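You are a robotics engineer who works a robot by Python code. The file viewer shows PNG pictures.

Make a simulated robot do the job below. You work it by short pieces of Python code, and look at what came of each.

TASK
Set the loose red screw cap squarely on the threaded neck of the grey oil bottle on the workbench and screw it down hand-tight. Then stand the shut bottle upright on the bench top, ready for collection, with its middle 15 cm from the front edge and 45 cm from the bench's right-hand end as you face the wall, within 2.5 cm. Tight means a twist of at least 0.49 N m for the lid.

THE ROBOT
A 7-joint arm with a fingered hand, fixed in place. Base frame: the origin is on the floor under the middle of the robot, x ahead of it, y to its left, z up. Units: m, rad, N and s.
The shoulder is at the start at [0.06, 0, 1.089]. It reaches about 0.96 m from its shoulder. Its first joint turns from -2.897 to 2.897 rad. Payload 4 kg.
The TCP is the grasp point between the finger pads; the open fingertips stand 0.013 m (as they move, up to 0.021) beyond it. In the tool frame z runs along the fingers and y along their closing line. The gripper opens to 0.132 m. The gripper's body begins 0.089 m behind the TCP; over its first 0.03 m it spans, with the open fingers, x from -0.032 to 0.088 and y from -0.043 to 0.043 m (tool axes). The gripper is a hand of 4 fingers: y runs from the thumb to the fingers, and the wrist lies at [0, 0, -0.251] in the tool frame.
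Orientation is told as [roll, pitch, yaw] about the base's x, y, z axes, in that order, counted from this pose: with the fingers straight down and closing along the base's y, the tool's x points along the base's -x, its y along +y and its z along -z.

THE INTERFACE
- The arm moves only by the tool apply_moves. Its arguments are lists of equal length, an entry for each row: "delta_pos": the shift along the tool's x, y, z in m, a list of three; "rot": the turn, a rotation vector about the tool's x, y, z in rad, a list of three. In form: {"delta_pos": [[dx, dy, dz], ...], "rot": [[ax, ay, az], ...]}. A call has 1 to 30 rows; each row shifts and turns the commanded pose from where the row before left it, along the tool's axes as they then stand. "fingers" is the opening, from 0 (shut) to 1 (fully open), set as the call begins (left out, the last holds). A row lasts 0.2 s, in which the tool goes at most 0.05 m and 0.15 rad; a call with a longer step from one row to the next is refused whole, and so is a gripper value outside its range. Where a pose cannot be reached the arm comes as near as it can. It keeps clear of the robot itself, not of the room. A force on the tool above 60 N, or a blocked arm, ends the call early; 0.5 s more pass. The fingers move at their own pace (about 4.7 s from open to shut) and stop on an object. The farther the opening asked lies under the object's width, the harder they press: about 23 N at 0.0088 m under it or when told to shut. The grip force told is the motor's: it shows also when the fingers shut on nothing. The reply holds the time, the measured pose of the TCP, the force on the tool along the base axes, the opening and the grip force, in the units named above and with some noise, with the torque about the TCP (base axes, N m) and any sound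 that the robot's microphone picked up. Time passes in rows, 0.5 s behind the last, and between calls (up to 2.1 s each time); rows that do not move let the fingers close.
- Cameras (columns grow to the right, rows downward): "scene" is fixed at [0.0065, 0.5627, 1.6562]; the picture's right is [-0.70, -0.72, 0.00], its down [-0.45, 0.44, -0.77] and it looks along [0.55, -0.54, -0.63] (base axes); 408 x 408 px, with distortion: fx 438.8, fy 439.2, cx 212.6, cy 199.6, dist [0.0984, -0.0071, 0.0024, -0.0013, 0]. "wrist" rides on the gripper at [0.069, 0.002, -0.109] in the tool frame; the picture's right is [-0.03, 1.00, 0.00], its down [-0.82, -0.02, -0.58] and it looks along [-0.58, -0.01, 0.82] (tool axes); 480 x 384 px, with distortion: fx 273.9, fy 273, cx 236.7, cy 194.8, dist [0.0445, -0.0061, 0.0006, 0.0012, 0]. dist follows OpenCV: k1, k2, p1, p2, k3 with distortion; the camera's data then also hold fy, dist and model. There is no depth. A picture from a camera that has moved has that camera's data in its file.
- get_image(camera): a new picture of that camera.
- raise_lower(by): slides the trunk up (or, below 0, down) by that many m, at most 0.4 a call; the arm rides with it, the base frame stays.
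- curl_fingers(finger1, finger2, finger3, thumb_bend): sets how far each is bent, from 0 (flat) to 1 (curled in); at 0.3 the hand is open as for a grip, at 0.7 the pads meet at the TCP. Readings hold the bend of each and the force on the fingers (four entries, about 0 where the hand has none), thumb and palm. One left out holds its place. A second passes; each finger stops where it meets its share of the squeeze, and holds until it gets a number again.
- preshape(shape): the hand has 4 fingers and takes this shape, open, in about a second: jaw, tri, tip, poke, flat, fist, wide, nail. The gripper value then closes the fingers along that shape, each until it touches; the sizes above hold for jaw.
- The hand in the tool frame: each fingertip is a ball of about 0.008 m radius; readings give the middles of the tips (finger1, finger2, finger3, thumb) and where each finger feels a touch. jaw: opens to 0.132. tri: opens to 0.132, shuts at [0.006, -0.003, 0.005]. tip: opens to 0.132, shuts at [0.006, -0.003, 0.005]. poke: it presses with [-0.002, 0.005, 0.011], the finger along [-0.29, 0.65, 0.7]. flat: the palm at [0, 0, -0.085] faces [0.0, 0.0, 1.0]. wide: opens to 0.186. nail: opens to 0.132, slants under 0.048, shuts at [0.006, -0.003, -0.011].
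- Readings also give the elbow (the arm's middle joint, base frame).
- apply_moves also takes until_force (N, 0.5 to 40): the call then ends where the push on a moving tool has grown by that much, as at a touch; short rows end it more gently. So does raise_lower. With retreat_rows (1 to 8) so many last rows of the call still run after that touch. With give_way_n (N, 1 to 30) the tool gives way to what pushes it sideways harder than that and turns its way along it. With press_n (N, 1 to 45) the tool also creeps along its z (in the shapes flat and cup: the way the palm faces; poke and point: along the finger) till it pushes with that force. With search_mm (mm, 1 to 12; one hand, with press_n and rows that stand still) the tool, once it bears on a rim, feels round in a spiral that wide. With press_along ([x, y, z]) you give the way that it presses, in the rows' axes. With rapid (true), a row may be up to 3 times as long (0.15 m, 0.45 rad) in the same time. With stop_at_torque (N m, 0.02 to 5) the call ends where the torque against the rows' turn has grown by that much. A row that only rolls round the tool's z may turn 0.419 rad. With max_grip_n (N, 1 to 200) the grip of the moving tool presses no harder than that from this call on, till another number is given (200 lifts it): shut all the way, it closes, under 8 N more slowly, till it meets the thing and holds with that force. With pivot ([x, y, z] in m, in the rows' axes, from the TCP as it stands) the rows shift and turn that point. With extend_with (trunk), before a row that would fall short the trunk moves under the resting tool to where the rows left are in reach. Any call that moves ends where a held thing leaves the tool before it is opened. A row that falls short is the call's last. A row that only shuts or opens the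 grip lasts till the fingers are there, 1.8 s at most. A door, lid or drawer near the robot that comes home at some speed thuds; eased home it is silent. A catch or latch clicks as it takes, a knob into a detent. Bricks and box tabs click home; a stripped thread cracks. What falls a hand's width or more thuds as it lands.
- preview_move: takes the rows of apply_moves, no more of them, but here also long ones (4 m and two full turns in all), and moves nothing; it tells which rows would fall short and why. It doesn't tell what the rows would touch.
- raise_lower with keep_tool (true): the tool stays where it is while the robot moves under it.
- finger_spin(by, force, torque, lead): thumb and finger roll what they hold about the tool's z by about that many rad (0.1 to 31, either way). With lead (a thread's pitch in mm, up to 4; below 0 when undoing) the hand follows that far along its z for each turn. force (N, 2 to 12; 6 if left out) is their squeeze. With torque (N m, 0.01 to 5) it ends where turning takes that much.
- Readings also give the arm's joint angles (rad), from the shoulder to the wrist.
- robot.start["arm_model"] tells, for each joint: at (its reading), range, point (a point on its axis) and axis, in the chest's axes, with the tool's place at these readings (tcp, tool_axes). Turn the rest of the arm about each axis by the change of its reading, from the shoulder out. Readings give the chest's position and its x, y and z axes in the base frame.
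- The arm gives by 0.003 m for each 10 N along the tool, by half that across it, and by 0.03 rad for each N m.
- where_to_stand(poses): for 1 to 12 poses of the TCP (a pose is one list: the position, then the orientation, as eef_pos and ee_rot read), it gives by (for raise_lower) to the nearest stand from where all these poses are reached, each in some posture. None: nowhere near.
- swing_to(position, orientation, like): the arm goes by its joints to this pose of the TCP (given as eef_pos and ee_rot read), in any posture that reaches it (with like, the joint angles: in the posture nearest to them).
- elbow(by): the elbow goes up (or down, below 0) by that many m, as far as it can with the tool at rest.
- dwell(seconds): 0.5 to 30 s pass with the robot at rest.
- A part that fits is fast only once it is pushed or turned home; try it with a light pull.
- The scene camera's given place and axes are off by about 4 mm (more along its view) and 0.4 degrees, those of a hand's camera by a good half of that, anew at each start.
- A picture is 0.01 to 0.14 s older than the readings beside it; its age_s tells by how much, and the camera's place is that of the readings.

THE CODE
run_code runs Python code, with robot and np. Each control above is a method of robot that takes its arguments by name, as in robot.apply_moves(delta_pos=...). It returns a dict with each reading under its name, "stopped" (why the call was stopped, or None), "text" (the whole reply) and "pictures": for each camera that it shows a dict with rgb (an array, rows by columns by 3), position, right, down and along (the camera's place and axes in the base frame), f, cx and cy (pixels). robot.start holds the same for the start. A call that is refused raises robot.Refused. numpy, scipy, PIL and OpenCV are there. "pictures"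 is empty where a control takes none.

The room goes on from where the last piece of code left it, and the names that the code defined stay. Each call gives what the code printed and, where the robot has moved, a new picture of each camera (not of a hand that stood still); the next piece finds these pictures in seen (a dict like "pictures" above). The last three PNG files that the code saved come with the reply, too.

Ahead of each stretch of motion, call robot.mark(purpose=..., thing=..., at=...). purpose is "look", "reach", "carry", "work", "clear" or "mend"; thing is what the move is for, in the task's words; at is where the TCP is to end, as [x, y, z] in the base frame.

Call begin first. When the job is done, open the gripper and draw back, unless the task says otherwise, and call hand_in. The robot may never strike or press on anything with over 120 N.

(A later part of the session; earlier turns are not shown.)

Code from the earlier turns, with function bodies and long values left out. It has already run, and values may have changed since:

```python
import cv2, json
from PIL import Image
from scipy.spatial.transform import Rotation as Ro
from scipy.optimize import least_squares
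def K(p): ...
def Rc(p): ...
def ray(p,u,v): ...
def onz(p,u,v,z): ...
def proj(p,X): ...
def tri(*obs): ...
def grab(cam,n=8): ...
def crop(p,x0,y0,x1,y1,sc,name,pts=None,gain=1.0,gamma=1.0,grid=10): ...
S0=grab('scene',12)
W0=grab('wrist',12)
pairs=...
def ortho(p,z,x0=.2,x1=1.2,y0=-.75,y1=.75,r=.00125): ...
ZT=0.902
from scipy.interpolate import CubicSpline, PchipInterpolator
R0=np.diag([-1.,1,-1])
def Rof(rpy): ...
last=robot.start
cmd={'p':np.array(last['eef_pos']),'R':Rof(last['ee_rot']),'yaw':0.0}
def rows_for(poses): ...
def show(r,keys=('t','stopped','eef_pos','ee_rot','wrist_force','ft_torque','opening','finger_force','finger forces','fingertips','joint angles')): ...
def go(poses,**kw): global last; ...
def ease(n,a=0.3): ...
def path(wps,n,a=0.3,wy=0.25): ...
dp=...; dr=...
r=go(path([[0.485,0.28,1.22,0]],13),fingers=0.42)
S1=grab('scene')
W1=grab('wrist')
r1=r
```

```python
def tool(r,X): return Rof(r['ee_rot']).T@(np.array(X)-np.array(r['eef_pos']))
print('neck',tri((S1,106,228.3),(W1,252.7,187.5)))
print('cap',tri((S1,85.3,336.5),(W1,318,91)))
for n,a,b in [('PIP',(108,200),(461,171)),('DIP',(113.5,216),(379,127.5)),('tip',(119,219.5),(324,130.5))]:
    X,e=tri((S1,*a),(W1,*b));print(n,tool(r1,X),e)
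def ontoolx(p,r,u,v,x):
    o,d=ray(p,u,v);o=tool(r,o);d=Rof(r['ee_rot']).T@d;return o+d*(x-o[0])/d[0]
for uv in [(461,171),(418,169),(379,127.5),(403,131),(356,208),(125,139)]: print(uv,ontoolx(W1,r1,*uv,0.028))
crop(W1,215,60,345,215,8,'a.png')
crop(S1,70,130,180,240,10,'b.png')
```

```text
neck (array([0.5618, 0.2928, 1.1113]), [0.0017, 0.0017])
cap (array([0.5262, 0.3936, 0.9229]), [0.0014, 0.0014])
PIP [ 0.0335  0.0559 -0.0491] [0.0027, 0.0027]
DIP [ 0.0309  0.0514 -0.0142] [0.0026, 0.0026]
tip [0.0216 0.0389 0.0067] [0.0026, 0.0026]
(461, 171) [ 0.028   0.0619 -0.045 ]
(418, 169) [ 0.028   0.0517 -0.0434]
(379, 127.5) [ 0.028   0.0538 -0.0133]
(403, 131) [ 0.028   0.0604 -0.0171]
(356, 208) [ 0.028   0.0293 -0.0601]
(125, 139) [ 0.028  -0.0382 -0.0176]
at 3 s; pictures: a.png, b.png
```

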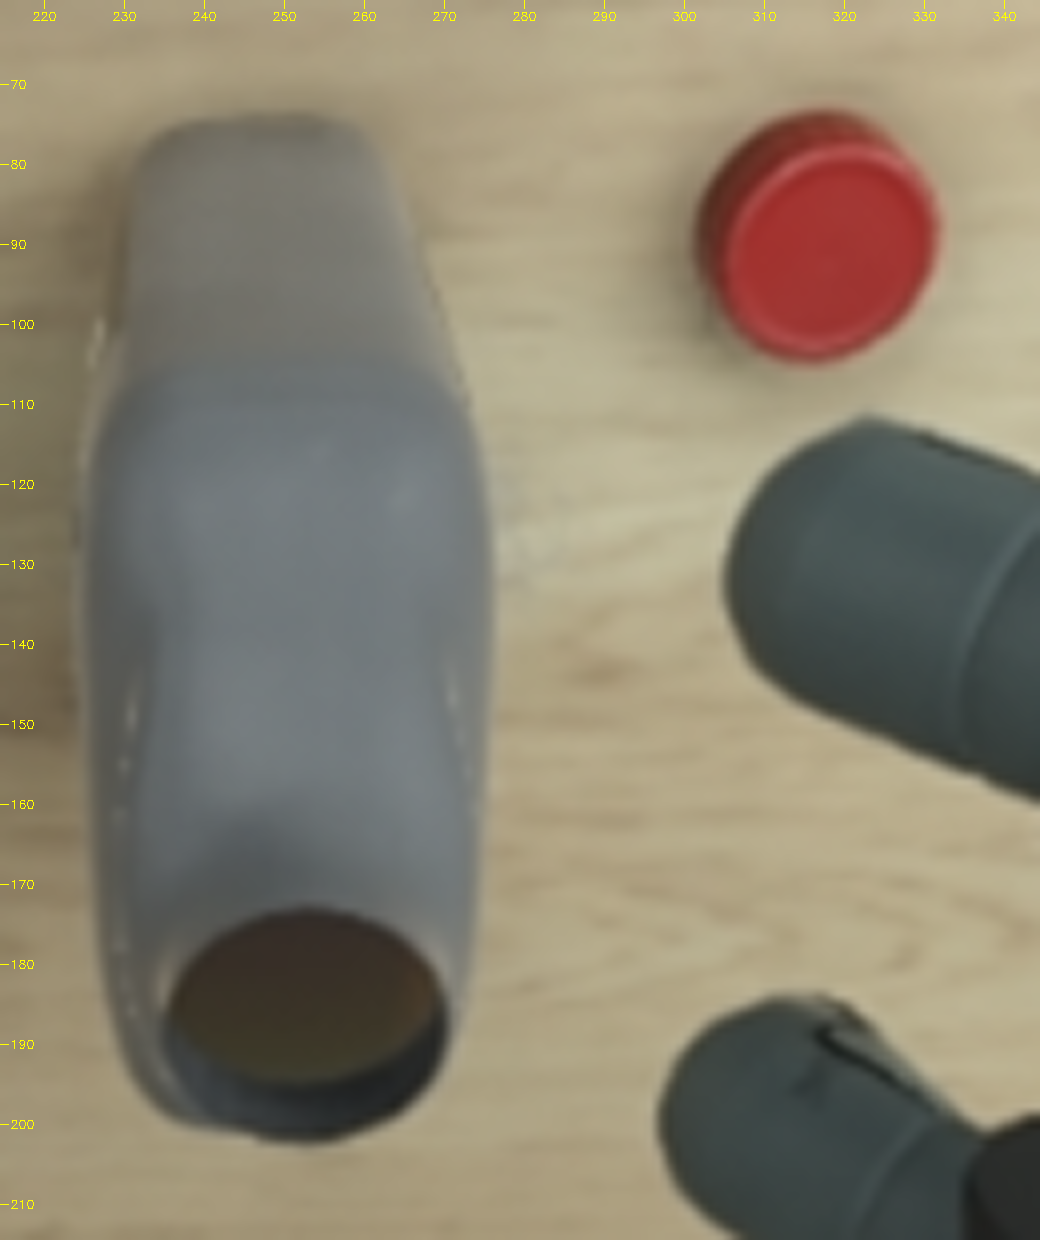

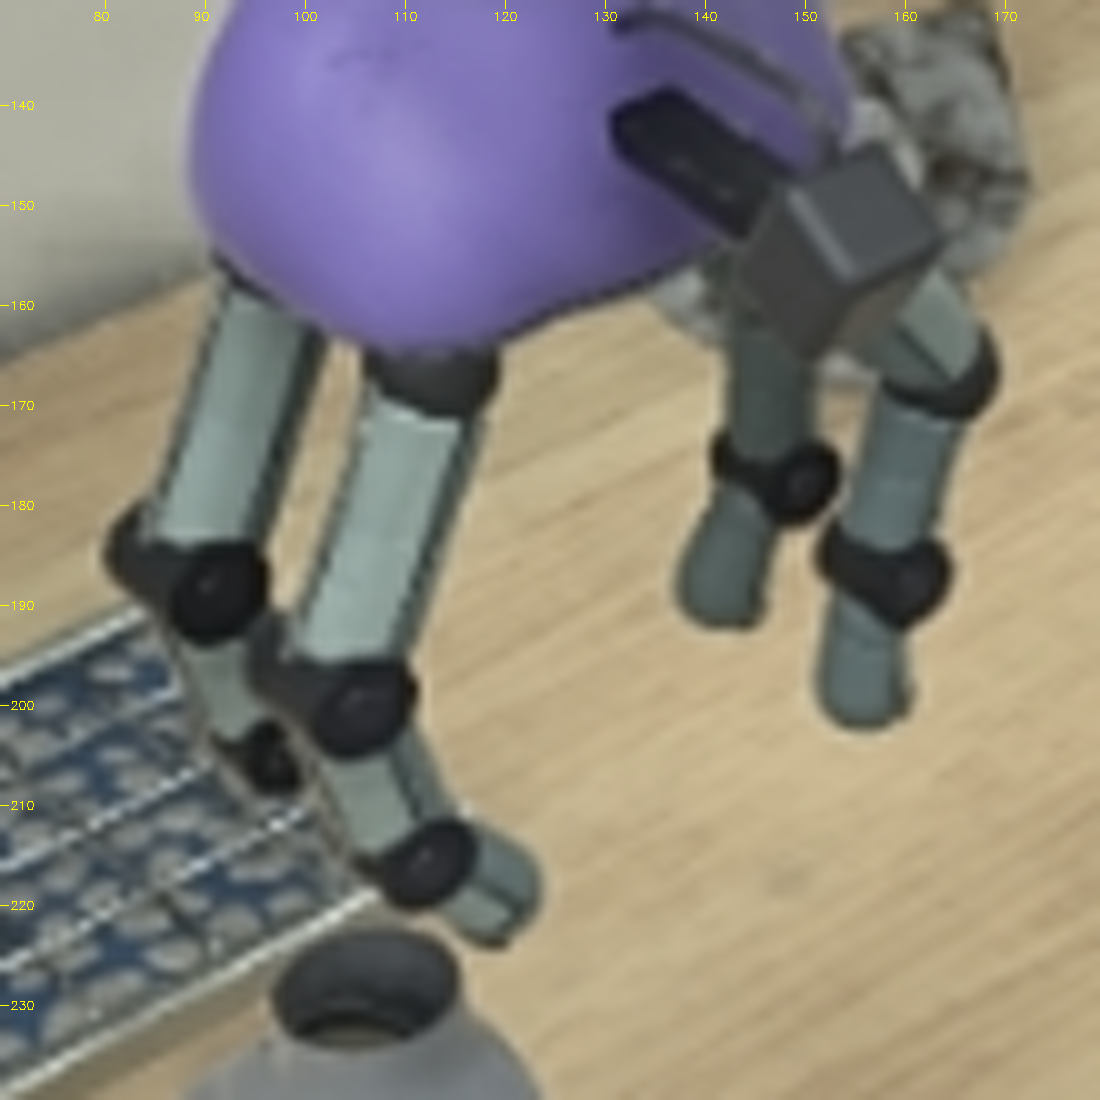

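```python
def base(r,x): return np.array(r['eef_pos'])+Rof(r['ee_rot'])@np.array(x)
r0=robot.start
pts=[base(r0,[x,y,z]) for x in(-0.04,-0.05,-0.06) for y in (0.012,) for z in np.arange(-0.16,-0.09,0.005)]
crop(S0,250,0,380,150,8,'a.png',pts=proj(S0,pts))
for z in (1.05,1.07): print(z,onz(W1,224.5,130,z),onz(W1,276.3,130,z),onz(W1,250,106,z))
print(onz(W1,247,74,0.905),onz(W1,232,80,0.905),onz(W1,262,80,0.905))
```

```text
1.05 [0.5301 0.2663 1.05  ] [0.5316 0.3213 1.05  ] [0.5054 0.2933 1.05  ]
1.07 [0.522  0.2674 1.07  ] [0.5234 0.3185 1.07  ] [0.4991 0.2925 1.07  ]
[0.5055 0.2946 0.905 ] [0.513  0.2729 0.905 ] [0.5142 0.3164 0.905 ]
at 3 s; pictures: a.png
```

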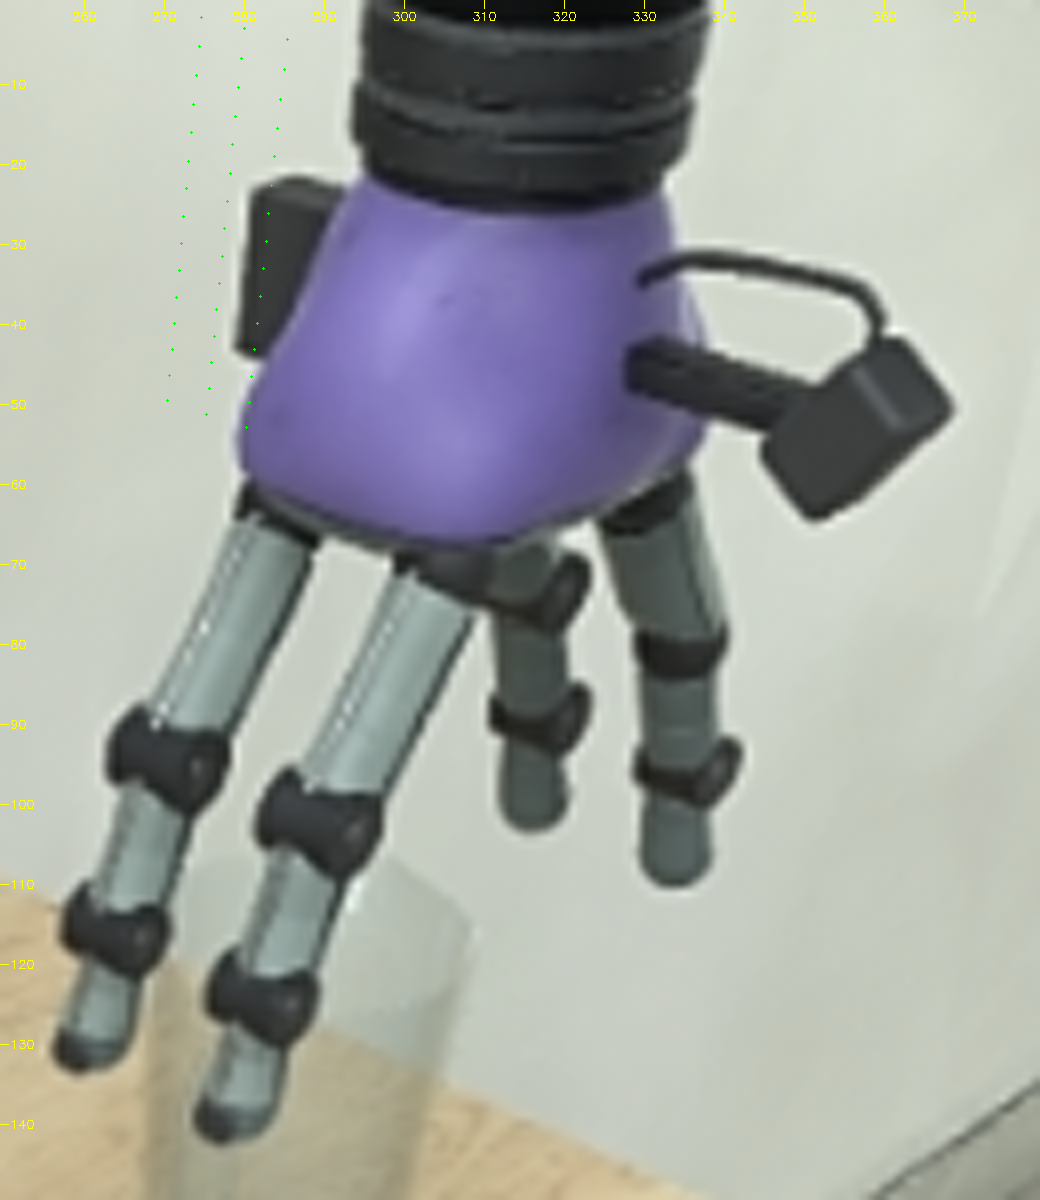

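```python
robot.mark(purpose='reach',thing='red screw cap',at=[0.526,0.394,0.92])
ps=path([[0.518,0.378,1.185,-1.05],[0.526,0.394,1.12,-1.3],[0.526,0.394,0.965,-1.3]],20,a=0.25)
dp,dr=rows_for(ps);print(np.linalg.norm(dp,axis=1).max(),np.linalg.norm(dr,axis=1).max())
r=go(ps,fingers=0.34)
print(r['text'])
S2=grab('scene');W2=grab('wrist');r2=r
crop(W2,0,0,480,384,3,'a.png',grid=20);crop(S2,0,150,200,400,5,'b.png',grid=20)
```

```text
0.03300029987774433 0.1362791792724675
t: 7.5
eef_pos: [0.5272, 0.3938, 0.9666]
ee_rot: [-0.001, 0.003, -1.302]
wrist_force: [-0.6, 0.4, -0.6]
ft_torque: [-0.01, -0.03, -0.02]
opening: 0.0453
finger_force: 0.1
shape: jaw
bend: [0.57, 0.57, 0.57, 0.56]
finger forces: [0.0, 0.0, 0.0, 0.0, 0.0, 0.1]
fingertips: [[0.0177, 0.0297, 0.0051], [-0.0182, 0.0298, 0.0048], [-0.0184, -0.0299, 0.0045], [0.0179, -0.031, 0.0056]]
joint angles: [-0.604, 0.817, 0.18, 1.173, -0.14, 1.164, 0.513]
elbow: [0.2988, 0.1724, 1.3147]
joints allow a turn about the tool's z of: [2.967, -4.014]
trunk travel left (down, up): [-0.534, 0.056]
chest position: [-0.0006, 0.0006, 1.088]
chest axes: [[1.0, 0.0, -0.0002], [0.0, 1.0, -0.0001], [0.0002, 0.0001, 1.0]]
at 7 s; pictures: scene, wrist, a.png, b.png
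```

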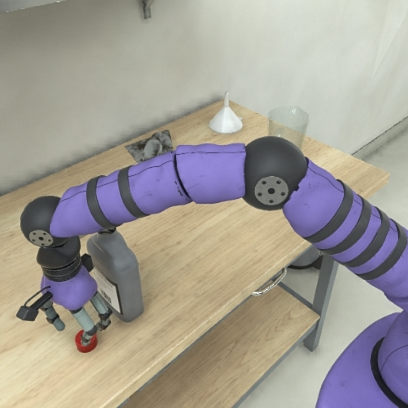

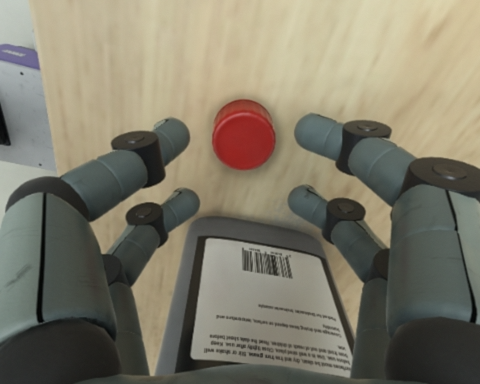

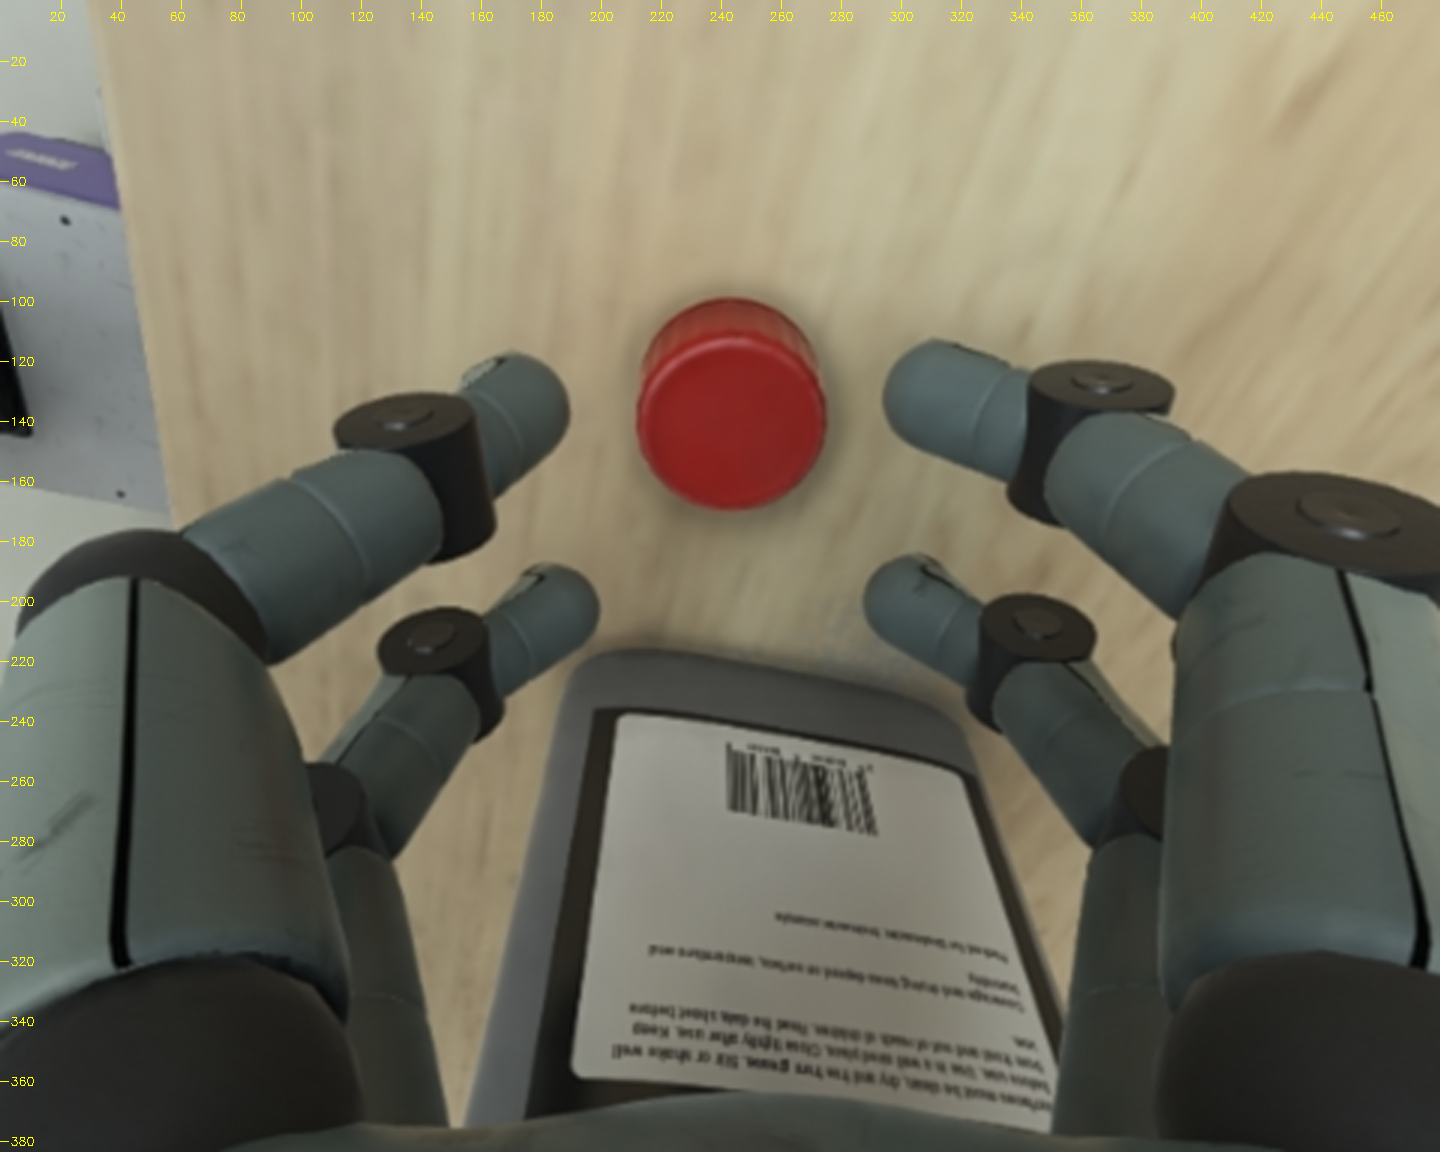

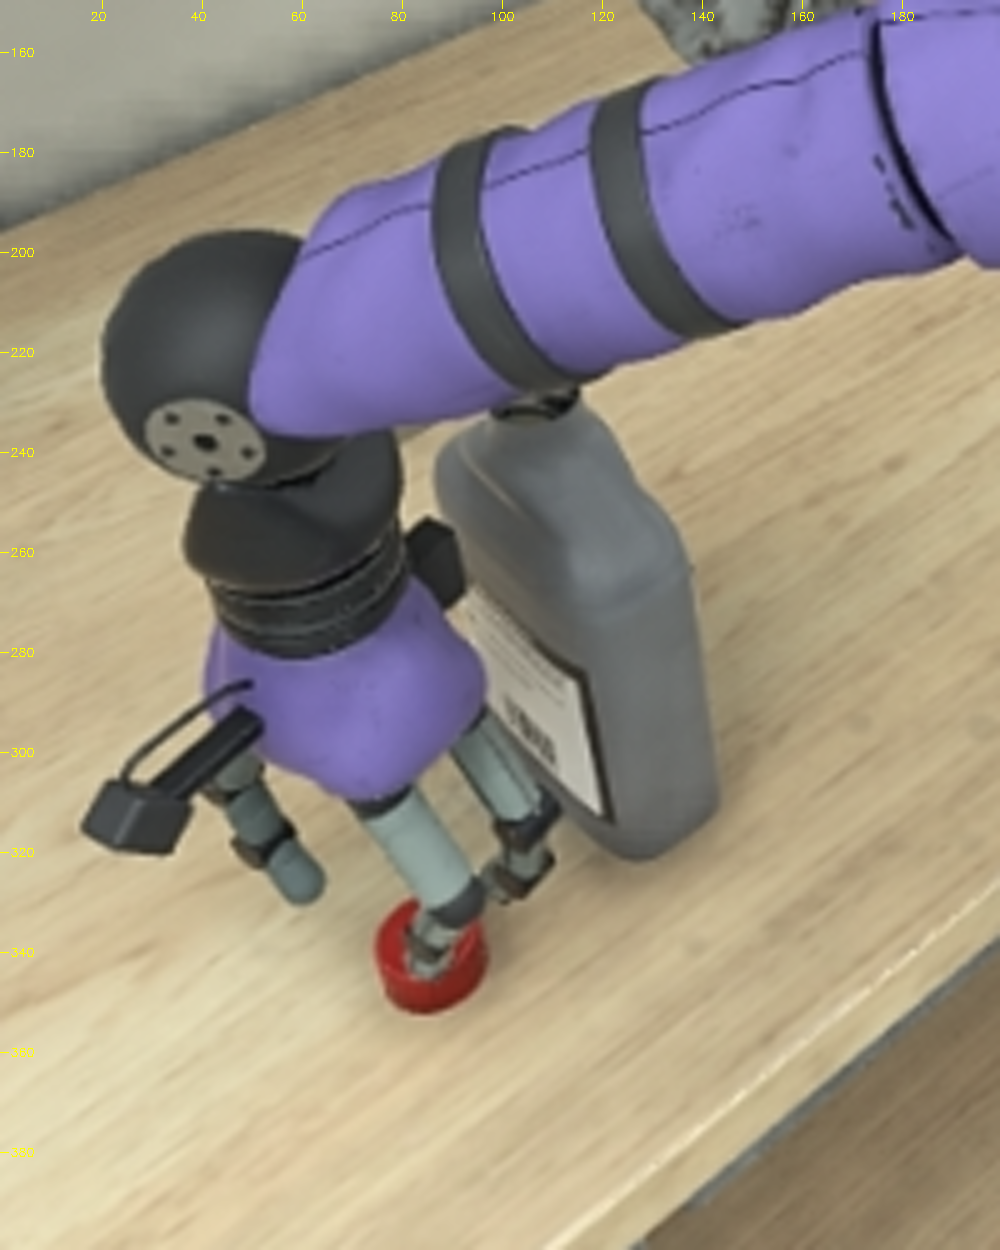

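```python
def ball_outline(p,c,rad,n=60):
    d=np.array(c)-p['position'];L=np.linalg.norm(d);d/=L;a=np.cross(d,[0,0,1.]);a/=np.linalg.norm(a);b=np.cross(d,a)
    t=np.linspace(0,2*np.pi,n,endpoint=False);rr=rad*L/np.sqrt(L*L-rad*rad)
    return proj(p,c+rr*(np.outer(np.cos(t),a)+np.outer(np.sin(t),b)))
def circ(c,rad,n=72,ax=None):
    t=np.linspace(0,2*np.pi,n,endpoint=False);P=np.c_[rad*np.cos(t),rad*np.sin(t),0*t]
    if ax is not None: P=Ro.from_rotvec([ax[0],ax[1],0]).apply(P)
    return np.array(c)+P
def red_contour(p,box,sc=4):
    x0,y0,x1,y1=box;im=cv2.resize(p['rgb'][y0:y1,x0:x1].astype(np.float32),None,fx=sc,fy=sc,interpolation=cv2.INTER_CUBIC)
    m=((im[...,1]/(im[...,0]+1))<0.66).astype(np.uint8)
    cs,_=cv2.findContours(m,cv2.RETR_EXTERNAL,cv2.CHAIN_APPROX_NONE);c=max(cs,key=cv2.contourArea)[:,0].astype(float)
    return ((c+.5)/sc-.5+[x0,y0])[::4]
def sil_res(p,pts,P):
    h=cv2.convexHull((proj(p,P)).astype(np.float32),returnPoints=False)[:,0];q=proj(p,P)[h]
    e=np.roll(q,-1,0)-q;n=np.c_[e[:,1],-e[:,0]];n/=np.linalg.norm(n,axis=1)[:,None]
    if ((q.mean(0)-q[0])@n[0])>0:n=-n
    return ((pts[:,None,:]-q[None])*n[None]).sum(2).max(1)
def capP(c,rad,h,ax=None,b=0.0012):
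    P=np.r_[circ([0,0,-h],rad),circ([0,0,-b],rad),circ([0,0,0],rad-b)]
    if ax is not None:P=Ro.from_rotvec([ax[0],ax[1],0]).apply(P)
    return P+c
obs=[(S0,red_contour(S0,(65,320,105,360))),(W1,red_contour(W1,(295,65,340,110))),(W2,red_contour(W2,(200,90,285,180)))]
for sel in([0,1,2],[1,2],[0,2]):
    f=lambda x:np.concatenate([sil_res(obs[i][0],obs[i][1],capP(x[:3],x[3],x[4])) for i in sel])
    o=least_squares(f,[.526,.394,.923,.019,.02],x_scale=1e-3,diff_step=1e-5);print(sel,o.x,np.std(o.fun))
tips=np.array([[.018,.0303,.005],[-.018,.0303,.005],[-.018,-.0303,.005],[.018,-.0303,.005]])
pts=np.concatenate([ball_outline(W2,base(r2,t),.008) for t in tips]+[proj(W2,capP(o.x[:3],*o.x[3:]))])
crop(W2,140,85,345,235,6,'a.png',pts=pts)
print(tool(r2,W2['position']),tool(r1,W1['position']),tool(r0,W0['position']))
print(robot.get_image(camera='wrist')['text'])
```

```text
[0, 1, 2] [0.5325 0.3938 0.9226 0.0191 0.0252] 1.4823053663806827
[1, 2] [0.5323 0.3947 0.9249 0.0189 0.0246] 1.3025901386811822
[0, 2] [0.5339 0.3902 0.9144 0.0202 0.0251] 0.5532160876336273
[ 0.0685  0.0032 -0.1096] [ 0.068   0.0028 -0.11  ] [ 0.0674  0.0007 -0.1099]
taken
at 7 s; pictures: a.png
```

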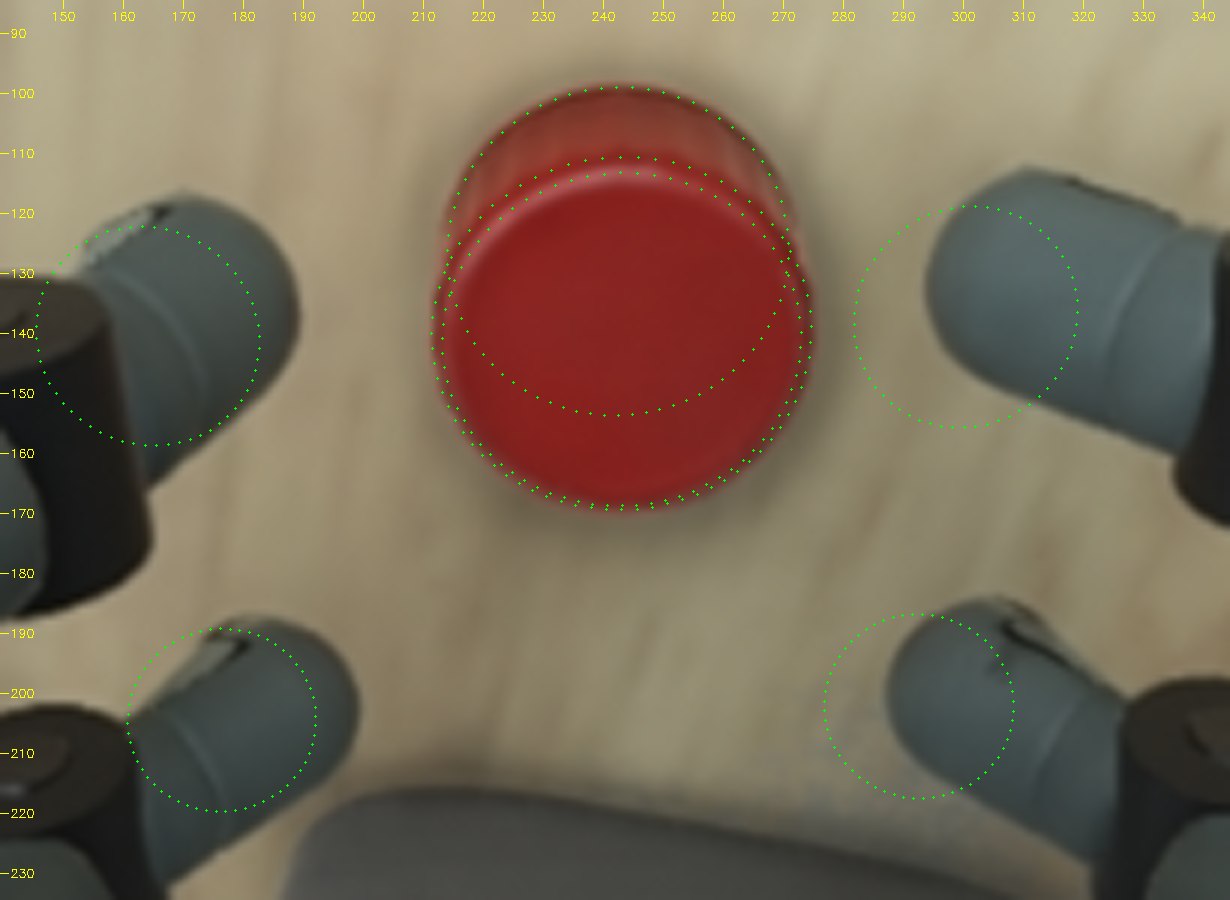

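```python
from scipy.ndimage import map_coordinates, gaussian_filter1d
Ms=[Rc(W)@Rof(r['ee_rot']) for W,r in((W0,r0),(W1,r1),(W2,r2))]
M=Ro.from_matrix(np.array(Ms)).mean().as_matrix()   # cam <- tool
cm=np.array([0.0686,0.0022,-0.1094])
def tpose(W):
    R=Ro.from_matrix(Rc(W).T@M).as_matrix(); return W['position']-R@cm,R
def fixW(W,e):
    p,R=tpose(W);q=dict(W);q['position']=W['position']+R@e[:3];A=Ro.from_rotvec(e[3:6]).as_matrix()@Rc(W);q['right'],q['down'],q['along']=A;return q
def fixS(S,e):
    q=dict(S);q['position']=S['position']+e[:3];A=Ro.from_rotvec(e[3:6]).as_matrix()@Rc(S);q['right'],q['down'],q['along']=A;return q
def snap(p,pts,c,w=3,ch=None):
    g=p['rgb'].mean(2) if ch is None else p['rgb']@np.array(ch,float);out=[]
    for q in pts:
        n=(q-c)/np.linalg.norm(q-c);s=np.arange(-w,w+.01,.1);L=q+np.outer(s,n)
        v=map_coordinates(g,[L[:,1],L[:,0]],order=1);d=np.abs(gaussian_filter1d(v,5,order=1,mode='nearest'));out.append(L[np.argmax(d)])
    return np.array(out)
e0=np.array([-0.0018,-0.004,0.001,0,0,0])
tipobs=[]
for W,op in((W0,0.132),(W1,0.132*.42),(W2,0.132*.34)):
    p,R=tpose(W);Wf=fixW(W,e0)
    for sx in(1,-1):
        for sy in(1,-1):
            t=np.array([.018*sx,(op/2+.008)*sy,.005]);o=ball_outline(Wf,p+R@t,.0077,48);c=o.mean(0)
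            d=(o-c)/np.linalg.norm(o-c,axis=1)[:,None];k=d@np.array([-sy*.95,-.2])>0.55
            tipobs.append((W,t,snap(W,o[k],c,4,ch=[1,0,-.6])))
c=np.array([252.7,187.5]);neckW1=snap(W1,proj(W1,circ(onz(W1,*c,1.111),.0168,40)),c,1.5)
c=np.array([106,228.3]);neckS=snap(S0,proj(S0,circ(onz(S0,*c,1.111),.0168,40)),c,1.2)
capobs=[]
for (p,pts),n in zip(obs,'SWW'):
    pts=pts[::max(1,len(pts)//40)];capobs.append((n,p,snap(p,pts,pts.mean(0),1.5,ch=[0,1,0])))
W1tray={'trayFL_bot':(245.5,222.7),'trayFR_bot':(173,224.5),'trayFLtop':(246,226),'trayFRtop':(171.7,227.7),'trayBL':(245.8,274.5),'trayBR':(181.5,275.7)}
crop(W1,160,160,290,290,9,'b.png',pts=np.r_[neckW1,list(W1tray.values())])
keys=list(W1tray)
def res(x,verbose=False):
    ew,es=x[:6],x[6:12];out={}
    out['prior']=np.r_[ew[:3]/.0025,ew[3:]/.004,es[:3]/.005,es[3:]/.007]
    rr=[]
    for W,t,pts in tipobs:
        p,R=tpose(W);Wf=fixW(W,ew);cc=p+R@t-Wf['position']
        n=cv2.undistortPoints(pts[:,None,:],K(W),W['dist'])[:,0];D=np.c_[n,np.ones(len(n))]@Rc(Wf);D/=np.linalg.norm(D,axis=1)[:,None]
        rr.append((np.linalg.norm(np.cross(D,cc),axis=1)-x[12])/.001)
    out['tips']=np.concatenate(rr)
    out['cap']=np.concatenate([sil_res(fixW(p,ew) if n=='W' else fixS(p,es),pts,capP(x[13:16],x[16],x[17])) for n,p,pts in capobs])/1.5
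    out['neck']=np.r_[sil_res(fixW(W1,ew),neckW1,circ(x[18:21],x[21])),sil_res(fixS(S0,es),neckS,circ(x[18:21],x[21]))]/1.5
    T=x[22:40].reshape(-1,3)
    out['tray']=np.r_[(proj(fixS(S0,es),T)-[pairs[k][0] for k in keys]).ravel(),(proj(fixW(W0,ew),T)-[pairs[k][1] for k in keys]).ravel(),(proj(fixW(W1,ew),T)-[W1tray[k] for k in keys]).ravel()]/.7
    if verbose:
        for k,v in out.items():print(k,np.sqrt(np.mean(v**2)))
    return np.concatenate(list(out.values()))
x0=np.r_[e0,np.zeros(6),.0077,.528,.394,.923,.019,.023,.562,.292,1.111,.0168,np.concatenate([tri((S0,*pairs[k][0]),(W0,*pairs[k][1]))[0] for k in keys])]
o=least_squares(lambda d:res(x0+(d-1)*1e-2),np.ones(len(x0)),diff_step=1e-3,loss='soft_l1');X=x0+(o.x-1)*1e-2;res(X,True)
EW,ES=X[:6],X[6:12];print('EW',EW,'ES',ES,'ball',X[12],'cap',X[13:18],'neck',X[18:22]);print(X[22:].reshape(-1,3))
for W,r in((W0,r0),(W1,r1),(W2,r2)):print(tpose(W)[0],r['eef_pos'])
p,R=tpose(W2);Wf=fixW(W2,EW)
crop(W2,140,85,345,235,6,'a.png',pts=np.concatenate([ball_outline(Wf,p+R@t,X[12]) for t in tips]+[proj(Wf,capP(X[13:16],X[16],X[17]))]))
```

```text
prior 0.8224126119274083
tips 0.32528277841695624
cap 0.24637644021167557
neck 0.12215412235685975
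tray 0.5555081344061408
EW [-0.003  -0.0032  0.0022 -0.0011  0.001  -0.0045] ES [ 0.0071 -0.0026  0.001   0.002   0.0004  0.0048] ball 0.007990420829511829 cap [0.5302 0.3915 0.923  0.019  0.0232] neck [0.5671 0.2902 1.1091 0.0169]
[[0.795  0.2854 0.8977]
 [0.7967 0.1357 0.8956]
 [0.7952 0.2864 0.9084]
 [0.7969 0.1351 0.9063]
 [0.941  0.2852 0.9106]
 [0.9418 0.1353 0.9098]]
[ 0.3819 -0.0023  1.3054] [0.3807, -0.0006, 1.3049]
[0.4864 0.2798 1.2188] [0.4856, 0.2791, 1.2181]
[0.5283 0.3941 0.9667] [0.5272, 0.3938, 0.9666]
at 7 s; pictures: b.png, a.png
```

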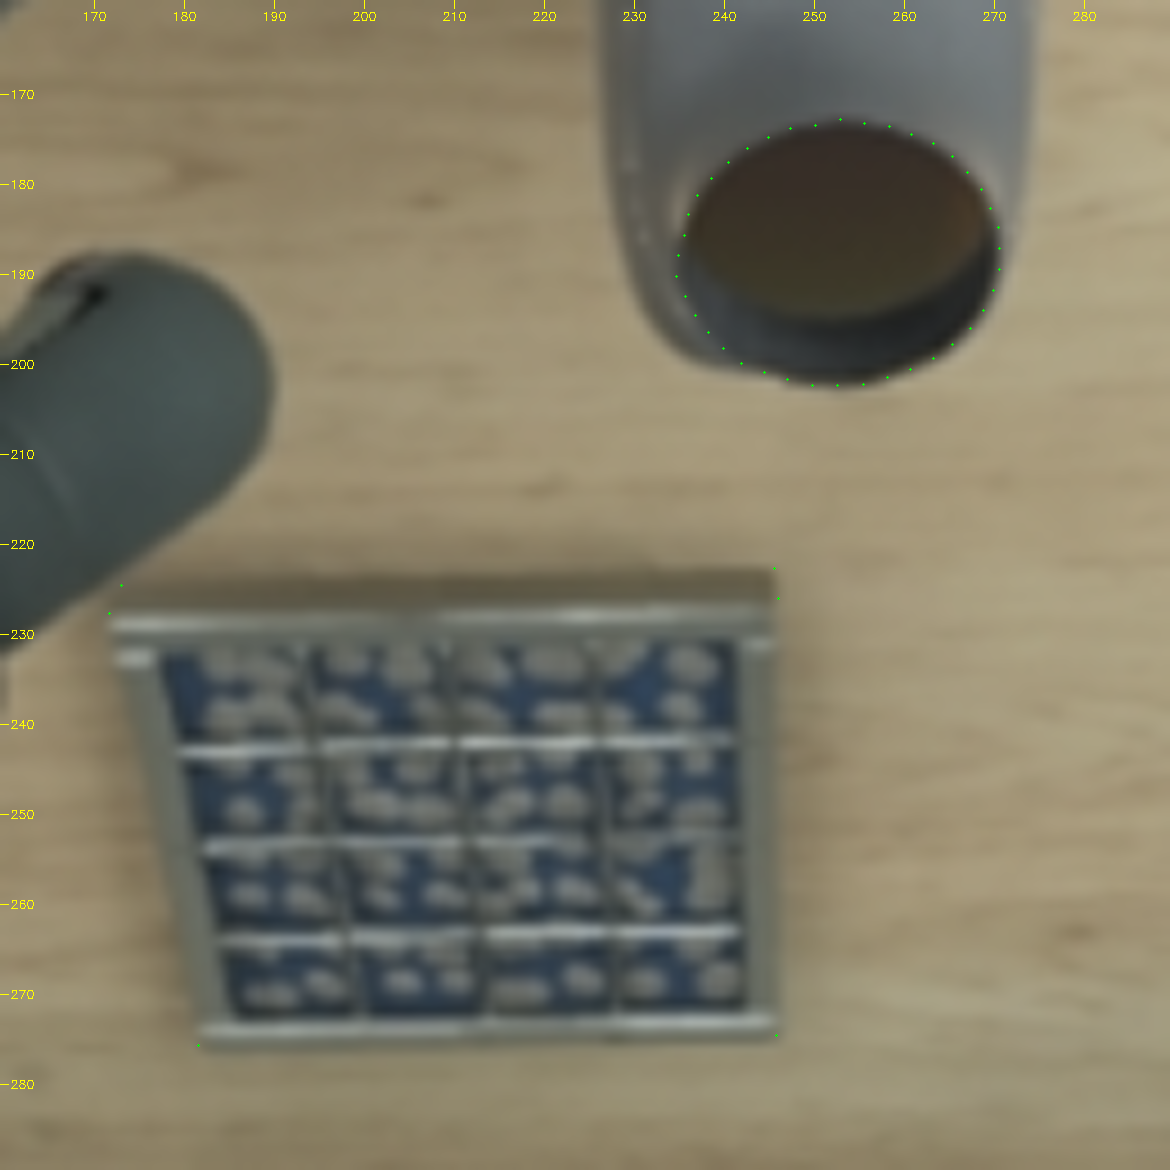

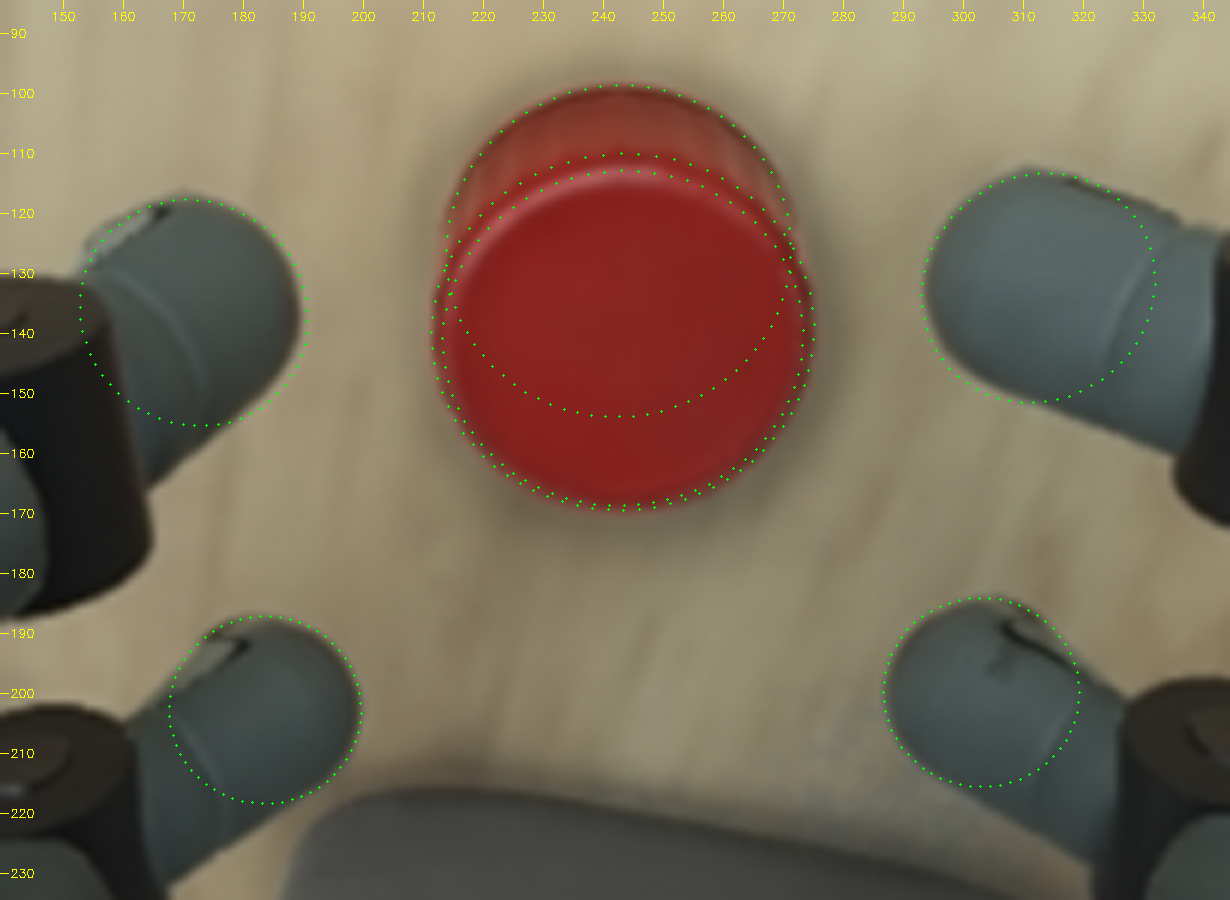

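```python
off=tpose(W2)[0]-cmd['p'];print(off)
tgt=np.array([X[13],X[14],0.9183])
robot.mark(purpose='reach',thing='red screw cap',at=tgt.tolist())
r=go(path([list(tgt-off)+[-1.3]],6));show(r)
r=go([(cmd['p'],-1.3)]*2,fingers=0.0);print(r['text'])
S3=grab('scene');W3=grab('wrist');r3=r;print(tpose(W3)[0])
crop(W3,120,60,365,260,5,'a.png',pts=proj(fixW(W3,EW),capP(X[13:16],X[16],X[17])))
```

```text
[0.0023 0.0001 0.0017]
t 9.0
stopped None
eef_pos [0.5297, 0.3921, 0.9169]
ee_rot [-0.001, 0.003, -1.302]
wrist_force [0.6, 0.0, 0.5]
ft_torque [0.02, 0.03, 0.0]
opening 0.0453
finger_force 0.1
finger forces [0.0, 0.1, 0.1, 0.1, 0.0, 0.0]
fingertips [[0.0177, 0.0297, 0.0051], [-0.0182, 0.0298, 0.0048], [-0.0184, -0.0299, 0.0045], [0.0179, -0.031, 0.0056]]
joint angles [-0.602, 0.869, 0.169, 1.227, -0.148, 1.058, 0.515]
t: 10.8
eef_pos: [0.5296, 0.3921, 0.9172]
ee_rot: [-0.001, 0.003, -1.302]
wrist_force: [0.8, -0.1, -0.4]
mean force: [-0.14, -0.12, 0.05]
ft_torque: [0.03, -0.02, -0.01]
opening: 0.0206
finger_force: 15.8
shape: jaw
bend: [0.66, 0.66, 0.65, 0.63]
finger forces: [16.6, 13.7, 15.2, 0.0, 11.2, 0.0]
fingertips: [[0.0182, 0.0154, 0.0037], [-0.0182, 0.0156, 0.0041], [-0.0173, -0.0176, 0.0055], [0.0193, -0.0163, 0.0041]]
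touch: [[0.0155, 0.0123, 0.004], [-0.0134, 0.0131, 0.0045], [-0.015, -0.0129, 0.0044], [0.0156, -0.0137, 0.0045]]
joint angles: [-0.602, 0.869, 0.171, 1.227, -0.147, 1.058, 0.515]
elbow: [0.3106, 0.1789, 1.3001]
joints allow a turn about the tool's z of: [2.967, -4.014]
trunk travel left (down, up): [-0.534, 0.056]
chest position: [-0.0006, 0.0006, 1.088]
chest axes: [[1.0, 0.0, -0.0002], [0.0, 1.0, -0.0001], [0.0002, 0.0001, 1.0]]
[0.5292 0.3921 0.917 ]
at 11 s; pictures: scene, wrist, a.png
```

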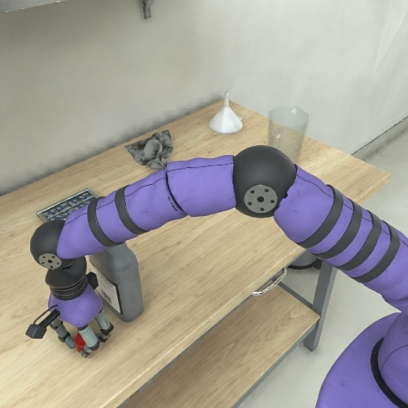

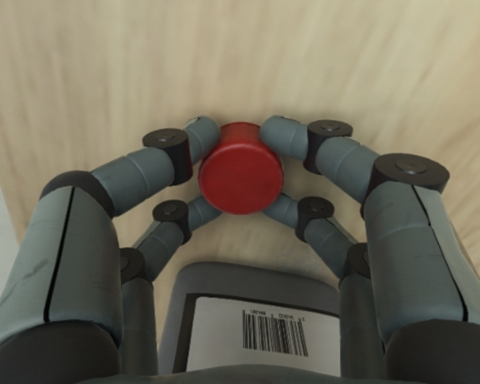

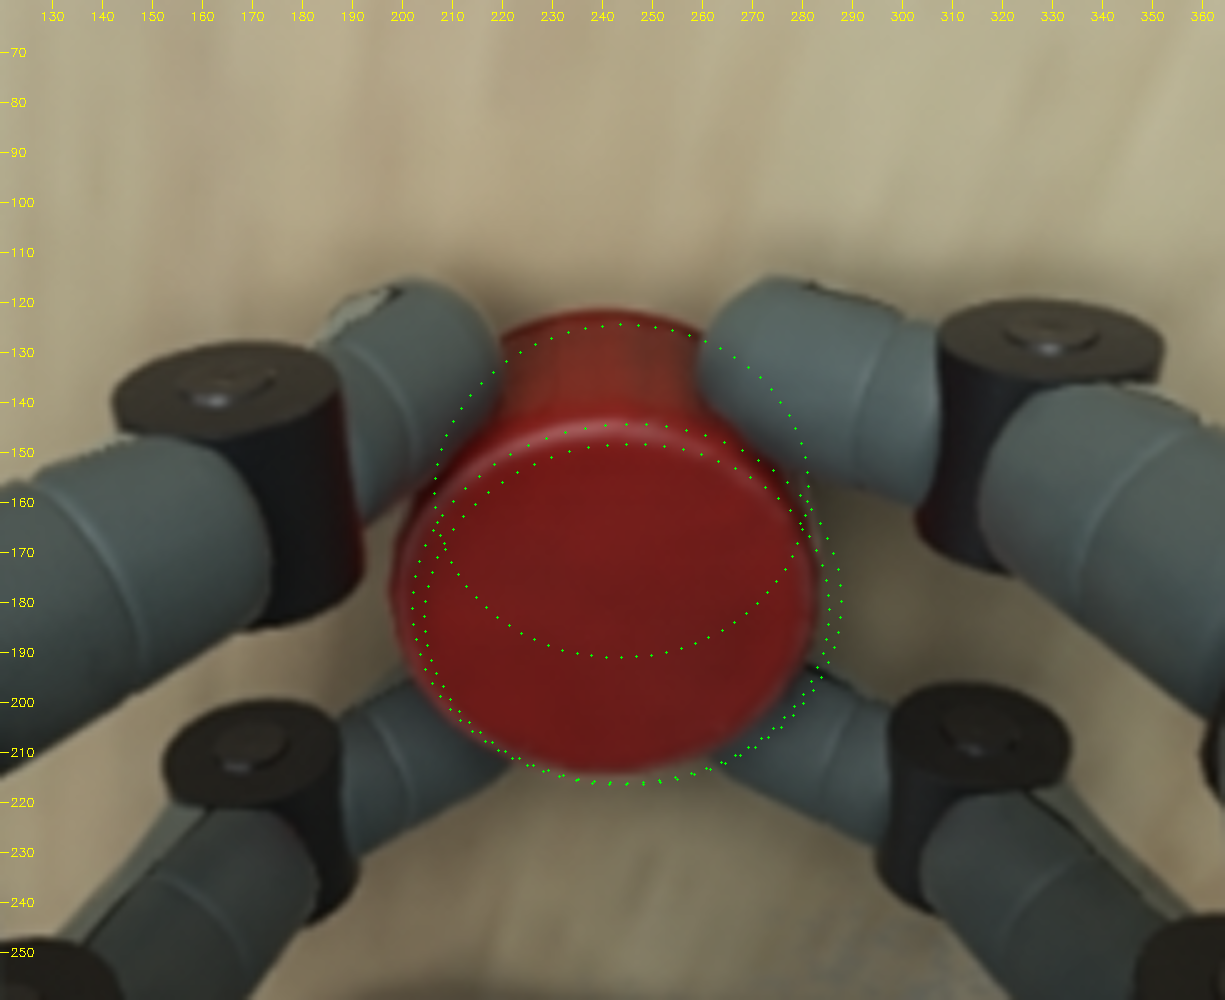

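```python
neck=X[18:21].copy()
robot.mark(purpose='carry',thing='red screw cap',at=[float(neck[0]),float(neck[1]),1.118])
p0=cmd['p'].copy()
z=np.r_[p0[2]+(1.166-p0[2])*ease(10),np.full(20,1.166)]
s=np.r_[np.zeros(8),ease(18),np.ones(4)]
w=np.cumsum(np.r_[np.zeros(6),.04,.09,.13,np.full(18,.1488),.13,.09,.04])
ps=[(np.r_[p0[:2]+(neck[:2]-[.001,0]-p0[:2])*s[i],z[i]],-1.3+w[i]) for i in range(30)]
dp,dr=rows_for(ps);print(robot.preview_move(delta_pos=dp,rot=dr)['text'])
r=go(ps);print(r['text'])
S4=grab('scene');W4=grab('wrist');r4=r;print(tpose(W4),cmd)
crop(W4,150,50,335,230,6,'a.png',pts=proj(fixW(W4,EW),circ(neck,X[21])))
crop(S4,60,150,160,260,10,'b.png')
```

```text
every row is in reach
fingertips at the last pose, as now bent (base frame): [[0.559, 0.268, 1.163], [0.547, 0.302, 1.163], [0.577, 0.312, 1.162], [0.589, 0.277, 1.163]]
t: 17.3
eef_pos: [0.5674, 0.2912, 1.1663]
ee_rot: [-0.003, -0.001, 1.899]
wrist_force: [0.8, 0.5, 0.2]
ft_torque: [0.0, 0.0, 0.01]
opening: 0.0211
finger_force: 16.0
shape: jaw
bend: [0.66, 0.66, 0.65, 0.63]
finger forces: [17.0, 15.8, 18.2, 0.1, 15.7, 0.1]
fingertips: [[0.0182, 0.0154, 0.0037], [-0.0185, 0.0153, 0.0047], [-0.0177, -0.0161, 0.005], [0.0193, -0.0163, 0.0041]]
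touch: [[0.0154, 0.0113, 0.004], [-0.014, 0.0134, 0.0047], [-0.0146, -0.0126, 0.0058], [0.0144, -0.0139, 0.0038]]
joint angles: [-0.211, 0.74, 0.754, 0.84, -0.483, 1.695, -2.717]
elbow: [0.318, 0.0799, 1.3455]
joints allow a turn about the tool's z of: [6.109, -0.349]
trunk travel left (down, up): [-0.534, 0.056]
chest position: [-0.0006, 0.0006, 1.0875]
chest axes: [[1.0, 0.0, -0.0002], [0.0, 1.0, -0.0001], [0.0002, 0.0001, 1.0]]
(array([0.5684, 0.2899, 1.1666]), array([[ 0.3227, -0.9465,  0.0032],
       [-0.9465, -0.3227,  0.0003],
       [ 0.0007, -0.0031, -1.    ]])) {'p': array([0.5661, 0.2902, 1.166 ]), 'R': array([[ 0.3218, -0.9468,  0.    ],
       [-0.9468, -0.3218,  0.    ],
       [ 0.    ,  0.    , -1.    ]]), 'yaw': np.float64(1.8984000000000003)}
at 17 s; pictures: scene, wrist, a.png, b.png
```

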